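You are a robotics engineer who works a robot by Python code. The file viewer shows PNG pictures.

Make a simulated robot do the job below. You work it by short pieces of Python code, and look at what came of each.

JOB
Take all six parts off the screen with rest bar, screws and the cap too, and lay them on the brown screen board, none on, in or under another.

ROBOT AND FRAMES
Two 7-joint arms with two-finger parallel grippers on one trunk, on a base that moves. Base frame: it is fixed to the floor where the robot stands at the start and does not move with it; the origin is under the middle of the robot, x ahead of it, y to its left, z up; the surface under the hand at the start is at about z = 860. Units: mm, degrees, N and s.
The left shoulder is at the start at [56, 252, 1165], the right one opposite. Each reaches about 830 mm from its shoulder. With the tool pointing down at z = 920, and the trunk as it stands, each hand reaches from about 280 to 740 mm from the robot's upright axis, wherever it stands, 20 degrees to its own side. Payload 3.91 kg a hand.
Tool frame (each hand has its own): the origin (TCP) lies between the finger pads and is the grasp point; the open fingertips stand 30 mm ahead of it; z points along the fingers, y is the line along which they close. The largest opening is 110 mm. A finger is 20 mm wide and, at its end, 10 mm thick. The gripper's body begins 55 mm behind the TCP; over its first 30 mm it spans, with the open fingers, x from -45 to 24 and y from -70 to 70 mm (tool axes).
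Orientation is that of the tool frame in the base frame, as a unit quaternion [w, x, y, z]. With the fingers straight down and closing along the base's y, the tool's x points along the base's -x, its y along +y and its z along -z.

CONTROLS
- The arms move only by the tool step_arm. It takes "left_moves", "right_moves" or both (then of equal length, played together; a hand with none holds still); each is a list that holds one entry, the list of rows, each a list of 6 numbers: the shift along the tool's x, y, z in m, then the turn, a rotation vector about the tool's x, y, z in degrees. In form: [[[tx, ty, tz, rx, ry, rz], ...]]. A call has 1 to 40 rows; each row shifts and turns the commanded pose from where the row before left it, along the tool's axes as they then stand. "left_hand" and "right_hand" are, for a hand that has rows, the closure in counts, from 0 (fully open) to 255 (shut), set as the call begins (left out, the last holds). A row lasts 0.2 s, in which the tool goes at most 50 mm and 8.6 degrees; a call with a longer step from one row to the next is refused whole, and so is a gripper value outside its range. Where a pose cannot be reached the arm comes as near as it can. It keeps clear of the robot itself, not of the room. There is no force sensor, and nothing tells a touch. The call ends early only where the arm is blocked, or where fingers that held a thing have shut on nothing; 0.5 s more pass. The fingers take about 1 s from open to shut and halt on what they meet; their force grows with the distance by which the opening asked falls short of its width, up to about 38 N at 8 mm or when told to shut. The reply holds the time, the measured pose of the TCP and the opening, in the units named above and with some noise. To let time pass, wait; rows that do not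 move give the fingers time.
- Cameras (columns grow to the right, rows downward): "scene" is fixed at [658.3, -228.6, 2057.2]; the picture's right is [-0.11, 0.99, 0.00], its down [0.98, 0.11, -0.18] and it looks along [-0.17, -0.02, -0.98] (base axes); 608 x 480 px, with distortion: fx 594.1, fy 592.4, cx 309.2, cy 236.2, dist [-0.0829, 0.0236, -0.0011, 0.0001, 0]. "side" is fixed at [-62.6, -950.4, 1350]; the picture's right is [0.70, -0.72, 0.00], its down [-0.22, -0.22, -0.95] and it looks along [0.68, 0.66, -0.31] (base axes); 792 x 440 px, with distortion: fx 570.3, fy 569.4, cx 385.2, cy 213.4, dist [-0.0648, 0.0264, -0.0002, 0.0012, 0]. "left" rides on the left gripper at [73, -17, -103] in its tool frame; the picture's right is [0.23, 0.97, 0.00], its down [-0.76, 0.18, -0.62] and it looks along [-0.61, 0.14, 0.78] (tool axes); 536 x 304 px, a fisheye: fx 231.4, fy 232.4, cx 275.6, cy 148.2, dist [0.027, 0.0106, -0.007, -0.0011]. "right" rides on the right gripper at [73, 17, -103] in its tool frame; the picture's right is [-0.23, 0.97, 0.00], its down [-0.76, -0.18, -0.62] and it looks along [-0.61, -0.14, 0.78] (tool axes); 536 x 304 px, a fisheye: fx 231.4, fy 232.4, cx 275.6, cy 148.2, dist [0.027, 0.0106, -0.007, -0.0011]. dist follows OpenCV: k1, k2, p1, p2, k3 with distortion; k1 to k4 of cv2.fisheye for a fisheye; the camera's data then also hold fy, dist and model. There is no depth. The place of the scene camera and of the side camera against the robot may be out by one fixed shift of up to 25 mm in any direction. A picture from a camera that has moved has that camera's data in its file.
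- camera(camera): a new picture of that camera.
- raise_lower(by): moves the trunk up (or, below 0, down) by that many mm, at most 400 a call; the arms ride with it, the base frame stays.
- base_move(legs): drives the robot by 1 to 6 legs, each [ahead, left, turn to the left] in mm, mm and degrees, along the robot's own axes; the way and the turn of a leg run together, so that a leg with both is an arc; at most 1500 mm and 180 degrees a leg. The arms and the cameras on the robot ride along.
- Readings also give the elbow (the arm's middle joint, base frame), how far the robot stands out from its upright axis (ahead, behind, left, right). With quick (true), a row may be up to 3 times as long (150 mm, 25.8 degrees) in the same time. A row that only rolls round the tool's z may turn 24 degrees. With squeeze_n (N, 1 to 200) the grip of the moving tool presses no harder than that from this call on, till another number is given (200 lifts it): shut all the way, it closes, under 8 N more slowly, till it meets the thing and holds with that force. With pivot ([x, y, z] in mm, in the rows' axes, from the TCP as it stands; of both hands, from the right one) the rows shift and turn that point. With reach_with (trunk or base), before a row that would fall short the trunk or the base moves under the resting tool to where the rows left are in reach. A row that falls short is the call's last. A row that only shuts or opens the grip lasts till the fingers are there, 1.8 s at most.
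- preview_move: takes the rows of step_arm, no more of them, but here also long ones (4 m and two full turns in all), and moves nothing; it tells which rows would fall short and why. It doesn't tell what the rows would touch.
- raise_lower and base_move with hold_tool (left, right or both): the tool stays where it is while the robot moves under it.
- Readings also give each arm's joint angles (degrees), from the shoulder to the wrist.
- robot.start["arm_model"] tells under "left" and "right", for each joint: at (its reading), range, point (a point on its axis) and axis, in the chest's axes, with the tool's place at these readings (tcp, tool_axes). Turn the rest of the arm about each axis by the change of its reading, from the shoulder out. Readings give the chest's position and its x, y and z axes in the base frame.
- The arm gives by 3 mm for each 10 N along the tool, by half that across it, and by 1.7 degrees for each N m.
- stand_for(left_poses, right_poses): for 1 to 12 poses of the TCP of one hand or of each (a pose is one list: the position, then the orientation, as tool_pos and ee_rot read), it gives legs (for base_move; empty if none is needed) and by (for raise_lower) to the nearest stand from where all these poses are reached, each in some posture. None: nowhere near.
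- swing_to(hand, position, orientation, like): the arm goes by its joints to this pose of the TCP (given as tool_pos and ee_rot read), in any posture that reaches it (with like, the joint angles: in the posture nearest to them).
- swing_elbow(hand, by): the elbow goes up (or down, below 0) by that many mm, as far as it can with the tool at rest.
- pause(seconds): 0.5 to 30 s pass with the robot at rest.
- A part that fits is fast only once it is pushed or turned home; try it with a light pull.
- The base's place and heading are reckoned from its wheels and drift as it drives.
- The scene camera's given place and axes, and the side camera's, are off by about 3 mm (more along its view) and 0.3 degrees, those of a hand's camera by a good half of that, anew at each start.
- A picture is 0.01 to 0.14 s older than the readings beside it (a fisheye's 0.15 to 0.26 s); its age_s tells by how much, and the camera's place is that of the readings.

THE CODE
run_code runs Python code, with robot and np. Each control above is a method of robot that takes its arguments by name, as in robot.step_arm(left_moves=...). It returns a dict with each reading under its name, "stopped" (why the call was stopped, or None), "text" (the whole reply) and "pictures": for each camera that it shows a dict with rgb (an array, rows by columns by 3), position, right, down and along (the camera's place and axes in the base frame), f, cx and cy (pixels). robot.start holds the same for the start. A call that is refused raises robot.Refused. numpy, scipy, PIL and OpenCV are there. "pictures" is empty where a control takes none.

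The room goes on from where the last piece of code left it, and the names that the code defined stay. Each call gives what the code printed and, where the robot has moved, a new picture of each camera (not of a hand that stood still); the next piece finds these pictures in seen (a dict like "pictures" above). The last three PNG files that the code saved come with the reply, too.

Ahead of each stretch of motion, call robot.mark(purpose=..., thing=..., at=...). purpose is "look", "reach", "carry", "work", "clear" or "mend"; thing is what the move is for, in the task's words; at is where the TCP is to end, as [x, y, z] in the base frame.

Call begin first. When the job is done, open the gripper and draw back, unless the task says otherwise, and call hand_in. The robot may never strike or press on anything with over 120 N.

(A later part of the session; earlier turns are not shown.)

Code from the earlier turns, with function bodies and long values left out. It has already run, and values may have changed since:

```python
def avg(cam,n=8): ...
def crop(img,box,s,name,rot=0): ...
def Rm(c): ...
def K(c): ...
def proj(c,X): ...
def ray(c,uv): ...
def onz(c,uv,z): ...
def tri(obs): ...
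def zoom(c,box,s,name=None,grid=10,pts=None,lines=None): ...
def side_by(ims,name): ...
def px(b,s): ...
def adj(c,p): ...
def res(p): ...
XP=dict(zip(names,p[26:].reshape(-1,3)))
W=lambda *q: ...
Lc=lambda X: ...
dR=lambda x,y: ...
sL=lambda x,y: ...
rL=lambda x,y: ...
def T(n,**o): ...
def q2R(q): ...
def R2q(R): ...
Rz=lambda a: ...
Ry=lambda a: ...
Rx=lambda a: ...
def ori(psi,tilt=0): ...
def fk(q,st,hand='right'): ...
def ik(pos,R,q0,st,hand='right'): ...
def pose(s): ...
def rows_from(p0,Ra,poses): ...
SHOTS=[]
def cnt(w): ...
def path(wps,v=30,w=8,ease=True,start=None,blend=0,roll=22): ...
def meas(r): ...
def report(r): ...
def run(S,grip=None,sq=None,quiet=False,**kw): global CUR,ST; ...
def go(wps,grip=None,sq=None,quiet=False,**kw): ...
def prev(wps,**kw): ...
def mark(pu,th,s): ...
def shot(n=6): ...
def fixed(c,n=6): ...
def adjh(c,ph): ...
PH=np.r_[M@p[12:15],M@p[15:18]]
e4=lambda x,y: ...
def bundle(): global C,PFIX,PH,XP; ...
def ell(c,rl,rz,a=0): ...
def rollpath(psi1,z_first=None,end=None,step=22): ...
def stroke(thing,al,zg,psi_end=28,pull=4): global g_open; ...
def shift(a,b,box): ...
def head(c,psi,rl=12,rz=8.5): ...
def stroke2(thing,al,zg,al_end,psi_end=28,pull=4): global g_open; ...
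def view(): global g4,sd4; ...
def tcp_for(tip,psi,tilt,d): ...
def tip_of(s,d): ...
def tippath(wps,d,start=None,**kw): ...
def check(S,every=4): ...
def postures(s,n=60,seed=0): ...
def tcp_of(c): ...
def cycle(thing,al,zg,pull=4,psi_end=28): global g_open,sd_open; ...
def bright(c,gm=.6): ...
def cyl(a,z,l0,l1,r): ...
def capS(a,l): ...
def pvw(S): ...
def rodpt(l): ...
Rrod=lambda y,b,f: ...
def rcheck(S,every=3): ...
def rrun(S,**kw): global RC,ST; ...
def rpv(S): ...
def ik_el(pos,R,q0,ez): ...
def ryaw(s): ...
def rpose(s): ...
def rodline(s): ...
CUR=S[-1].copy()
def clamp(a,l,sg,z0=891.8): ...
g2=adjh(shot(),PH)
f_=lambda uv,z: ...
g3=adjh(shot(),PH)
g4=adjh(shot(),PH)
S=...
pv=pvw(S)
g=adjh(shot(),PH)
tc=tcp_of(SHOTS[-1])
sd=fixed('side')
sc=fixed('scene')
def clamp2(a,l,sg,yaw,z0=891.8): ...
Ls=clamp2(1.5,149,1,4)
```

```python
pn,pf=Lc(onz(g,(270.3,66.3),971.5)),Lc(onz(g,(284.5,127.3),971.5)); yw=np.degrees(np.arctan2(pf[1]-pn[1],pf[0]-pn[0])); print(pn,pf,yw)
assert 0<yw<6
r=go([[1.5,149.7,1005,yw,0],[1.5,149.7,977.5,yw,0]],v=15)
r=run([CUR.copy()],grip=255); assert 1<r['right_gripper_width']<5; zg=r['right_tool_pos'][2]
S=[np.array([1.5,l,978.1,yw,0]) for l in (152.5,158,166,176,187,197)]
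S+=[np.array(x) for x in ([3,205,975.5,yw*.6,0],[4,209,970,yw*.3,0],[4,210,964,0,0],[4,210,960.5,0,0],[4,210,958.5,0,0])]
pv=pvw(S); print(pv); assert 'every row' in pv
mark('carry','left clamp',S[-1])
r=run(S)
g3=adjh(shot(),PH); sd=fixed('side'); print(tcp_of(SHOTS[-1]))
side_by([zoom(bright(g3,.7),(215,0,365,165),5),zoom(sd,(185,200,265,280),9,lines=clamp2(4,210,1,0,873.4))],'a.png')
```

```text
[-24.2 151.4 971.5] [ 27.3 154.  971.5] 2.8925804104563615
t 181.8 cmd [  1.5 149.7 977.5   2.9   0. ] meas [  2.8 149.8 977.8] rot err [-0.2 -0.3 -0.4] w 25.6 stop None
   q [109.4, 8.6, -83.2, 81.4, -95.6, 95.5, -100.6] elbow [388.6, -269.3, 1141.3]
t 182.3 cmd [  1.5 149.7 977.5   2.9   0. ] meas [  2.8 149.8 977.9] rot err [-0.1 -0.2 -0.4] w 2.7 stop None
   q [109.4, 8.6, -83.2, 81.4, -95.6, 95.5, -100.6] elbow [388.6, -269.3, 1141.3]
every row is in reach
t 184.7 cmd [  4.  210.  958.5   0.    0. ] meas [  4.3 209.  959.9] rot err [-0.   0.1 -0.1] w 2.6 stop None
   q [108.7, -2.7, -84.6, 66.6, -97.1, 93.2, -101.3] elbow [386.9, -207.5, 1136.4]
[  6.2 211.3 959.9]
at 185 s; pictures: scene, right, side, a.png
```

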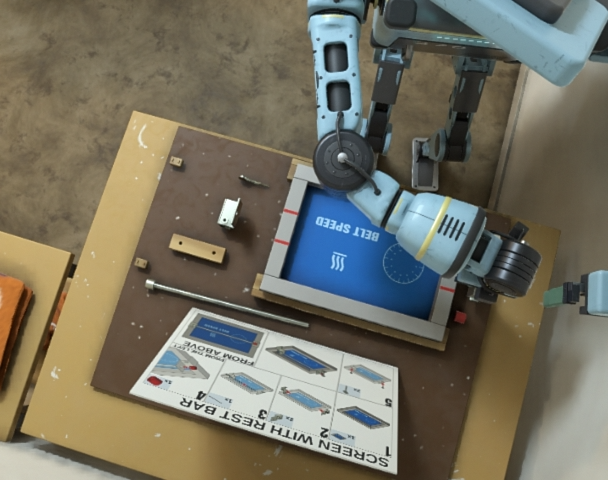

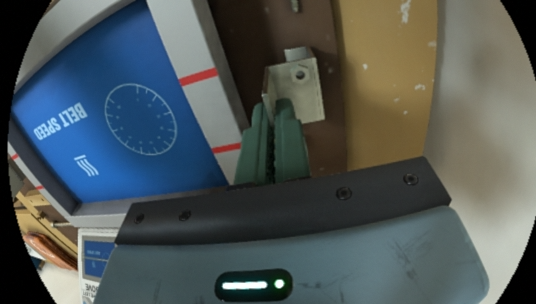

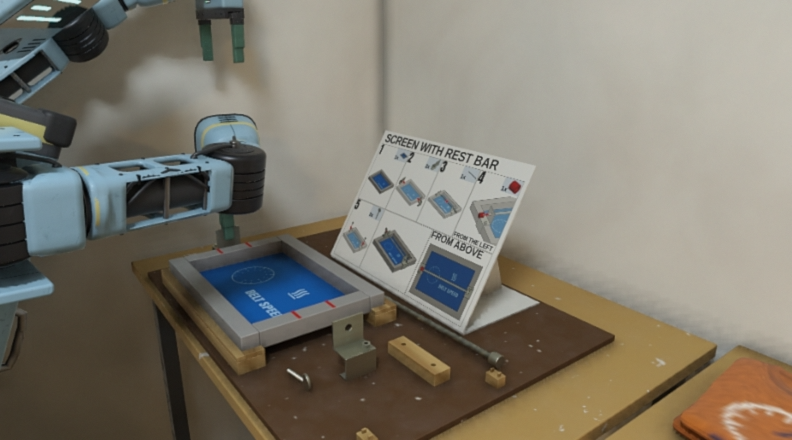

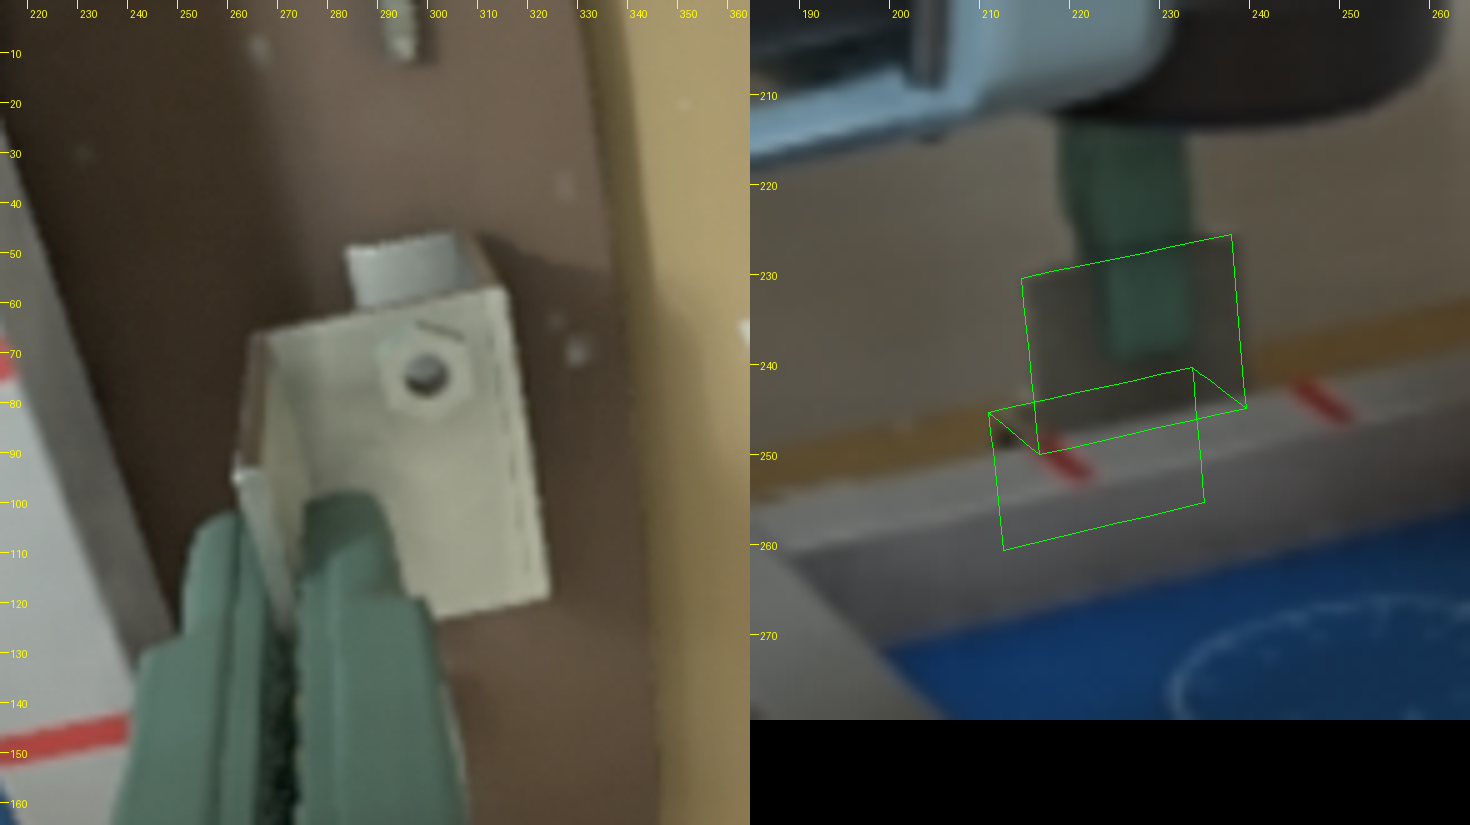

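```python
mark('clear','left clamp',CUR)
r=run([CUR.copy(),CUR.copy()],grip=cnt(18))
g4=adjh(shot(),PH)
side_by([zoom(bright(s,.7),(235,35,335,185),6) for s in (g3,g4)],'a.png')
S=[np.array([4,210,z,0,0]) for z in (965,979,997)]
S+=path([[2,202,1025,0,0],[-25,120,1070,0,0],[-90,-50,1160,0,0]],start=S[-1],v=35,blend=1,ease=False)+[np.array([-94,-61,1166,0,0])]
print(pvw(S))
```

```text
t 185.5 cmd [  4.  210.  958.5   0.    0. ] meas [  6.6 210.3 958.9] rot err [-0.1 -0.  -0.1] w 17.8 stop None
   q [108.6, -2.6, -84.7, 66.8, -97.2, 93.0, -101.2] elbow [381.7, -206.5, 1136.9]
every row is in reach
at 186 s; pictures: scene, right, side, a.png
```

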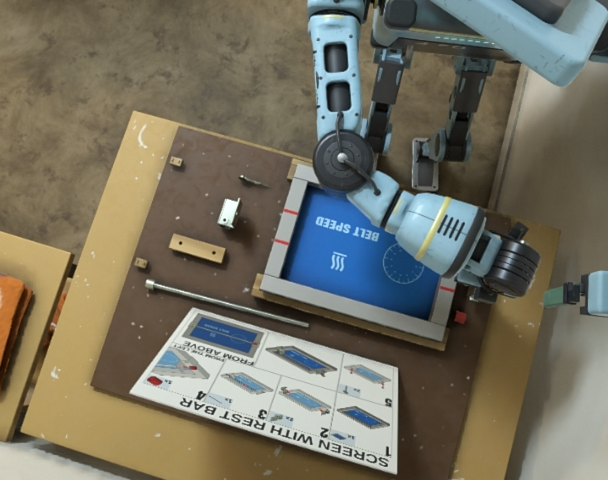

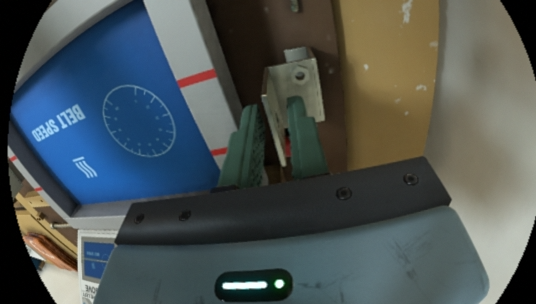

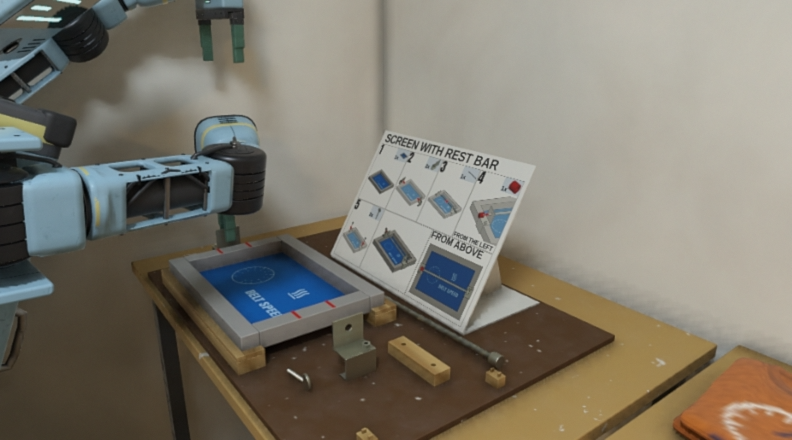

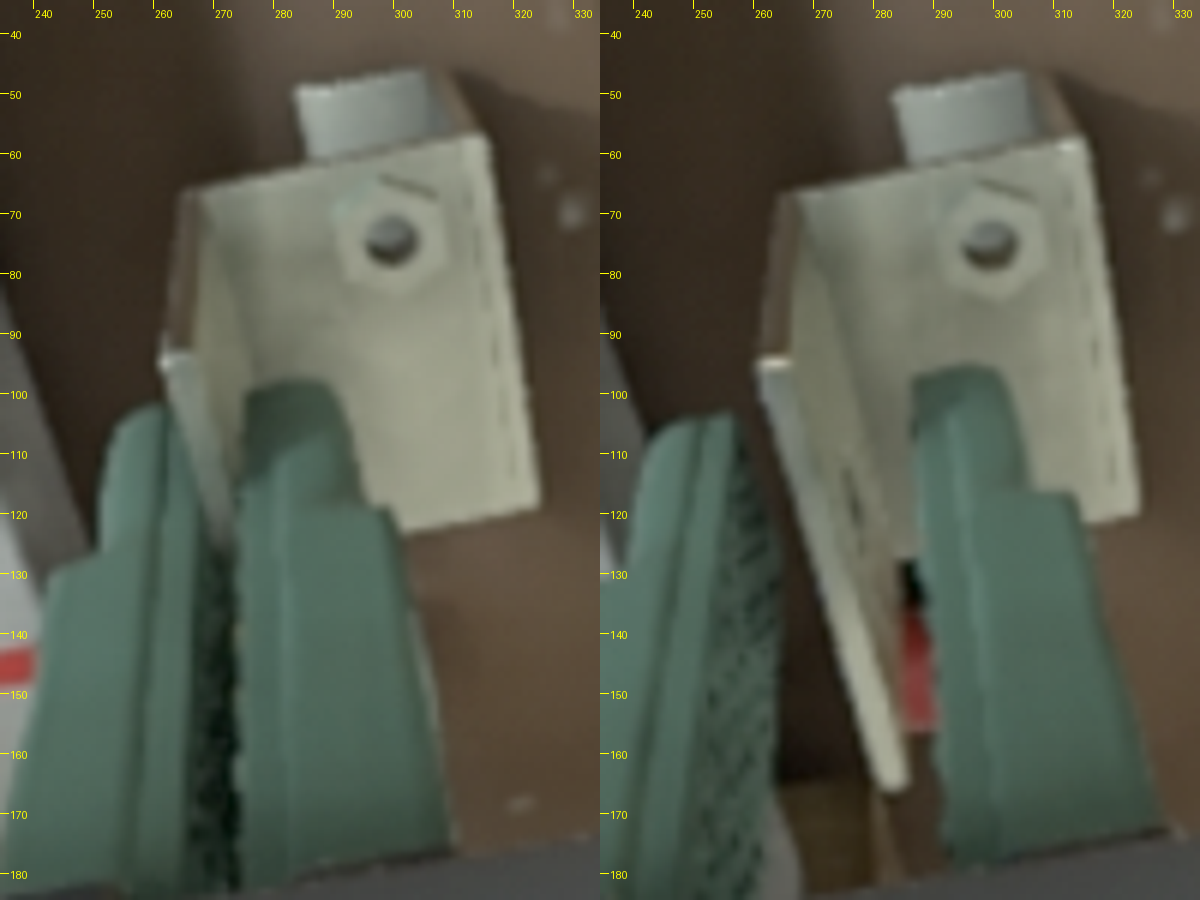

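```python
mark('clear','left clamp',S[-1])
r=run(S,grip=0)
sc=fixed('scene',10); sd=fixed('side',10); g=adjh(shot(),PH)
zoom(bright(sc,.8),(80,110,540,400),3,'a.png',grid=20,pts=[XP[n] for n in XP if n[0] in 'NFh' or n=='sred'])
zoom(bright(sd,.8),(140,200,630,440),3,'b.png',grid=20)
zoom(bright(g,.8),(0,0,536,220),3,'c.png',grid=20)
```

```text
t 188.8 cmd [ -94.  -61. 1166.    0.    0.] meas [ -94.3  -60.4 1167.4] rot err [ 0.   0.  -0.1] w 110.2 stop None
   q [137.4, 44.6, -81.3, 117.8, -63.0, 103.6, -92.4] elbow [290.5, -464.7, 1269.4]
at 189 s; pictures: scene, right, side, a.png, b.png, c.png
```

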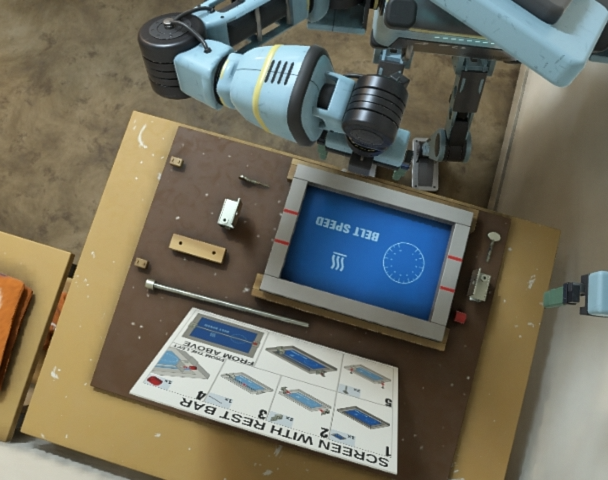

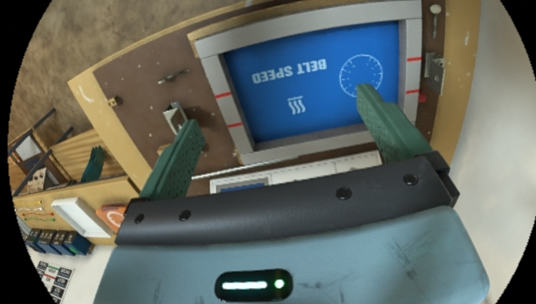

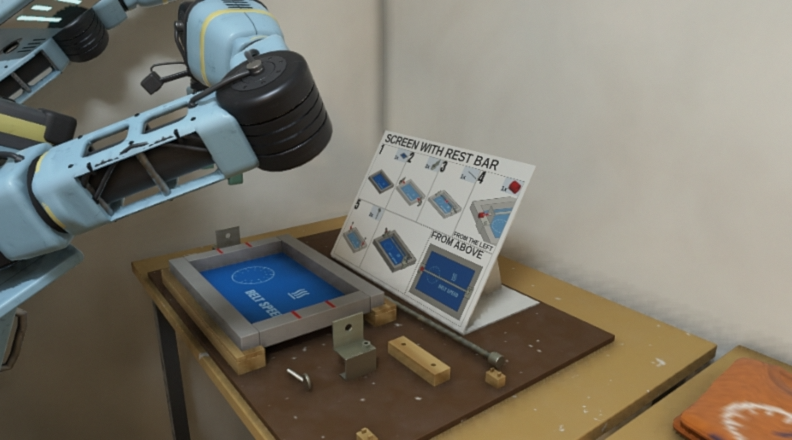

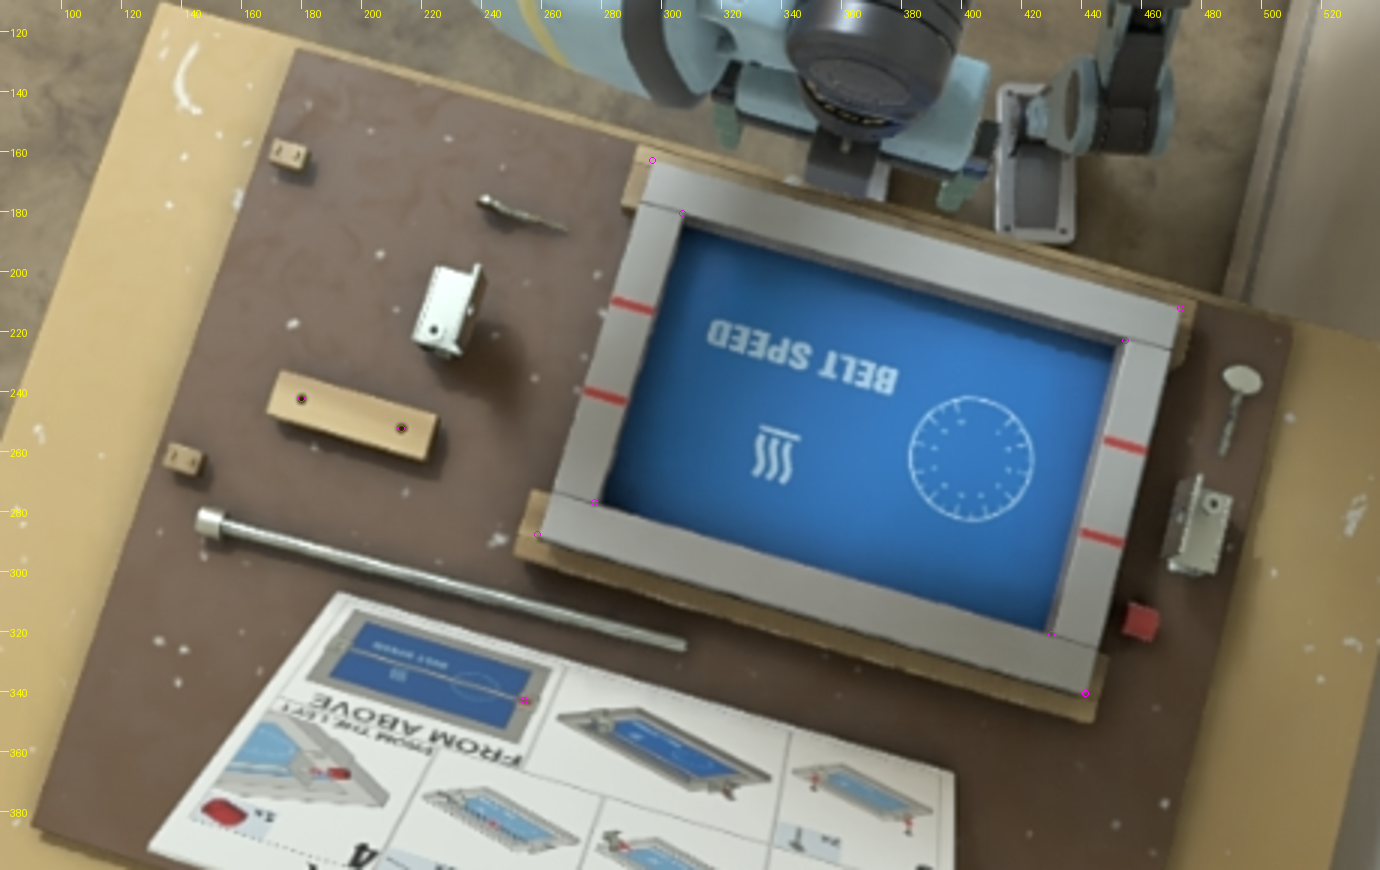

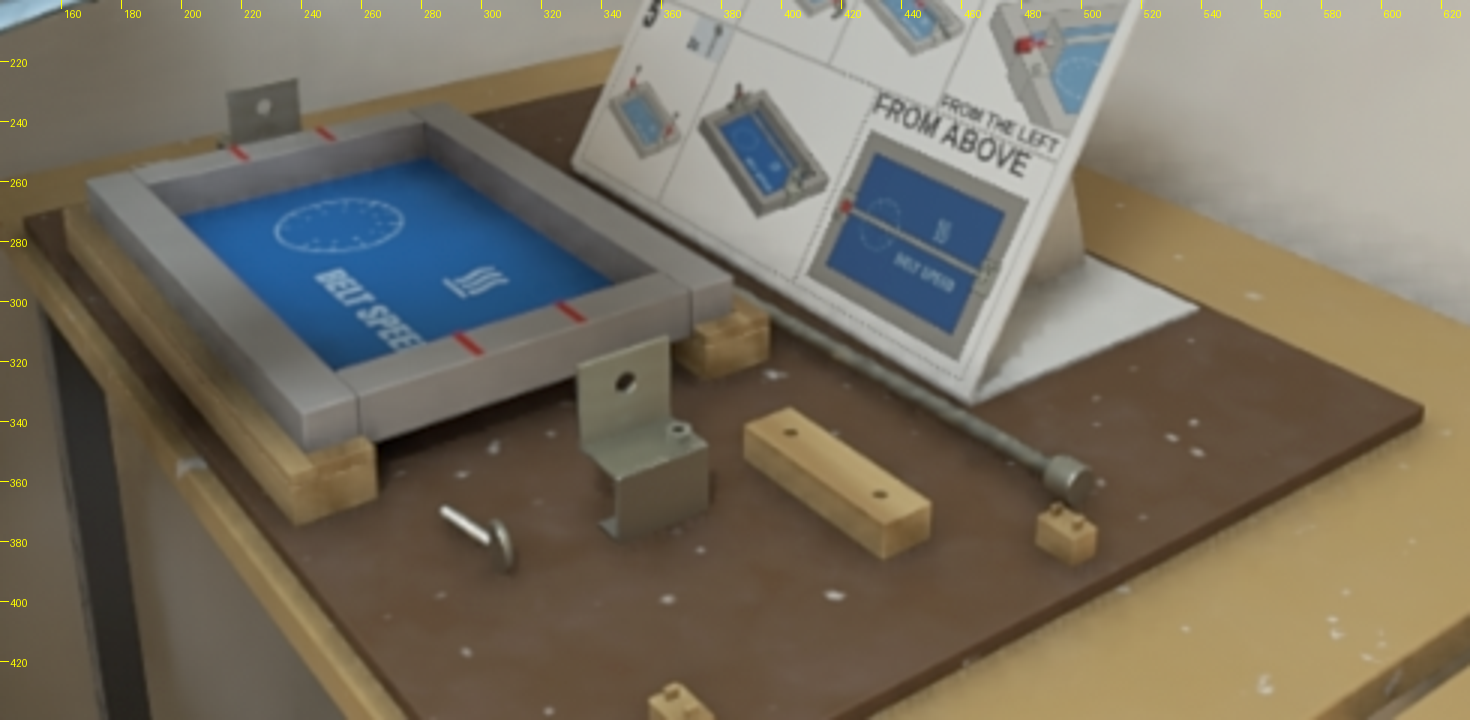

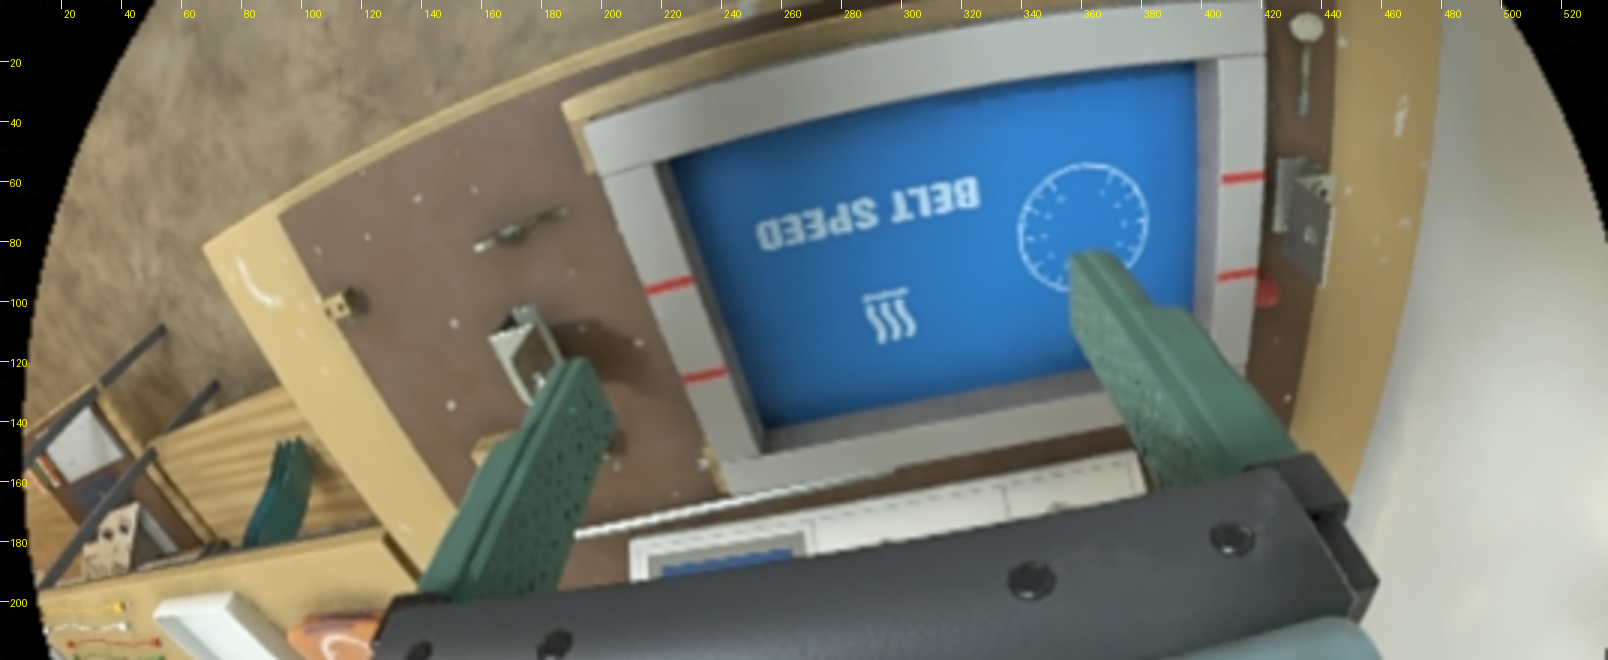

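Request:
hand_in()

```text
Handed in.
```

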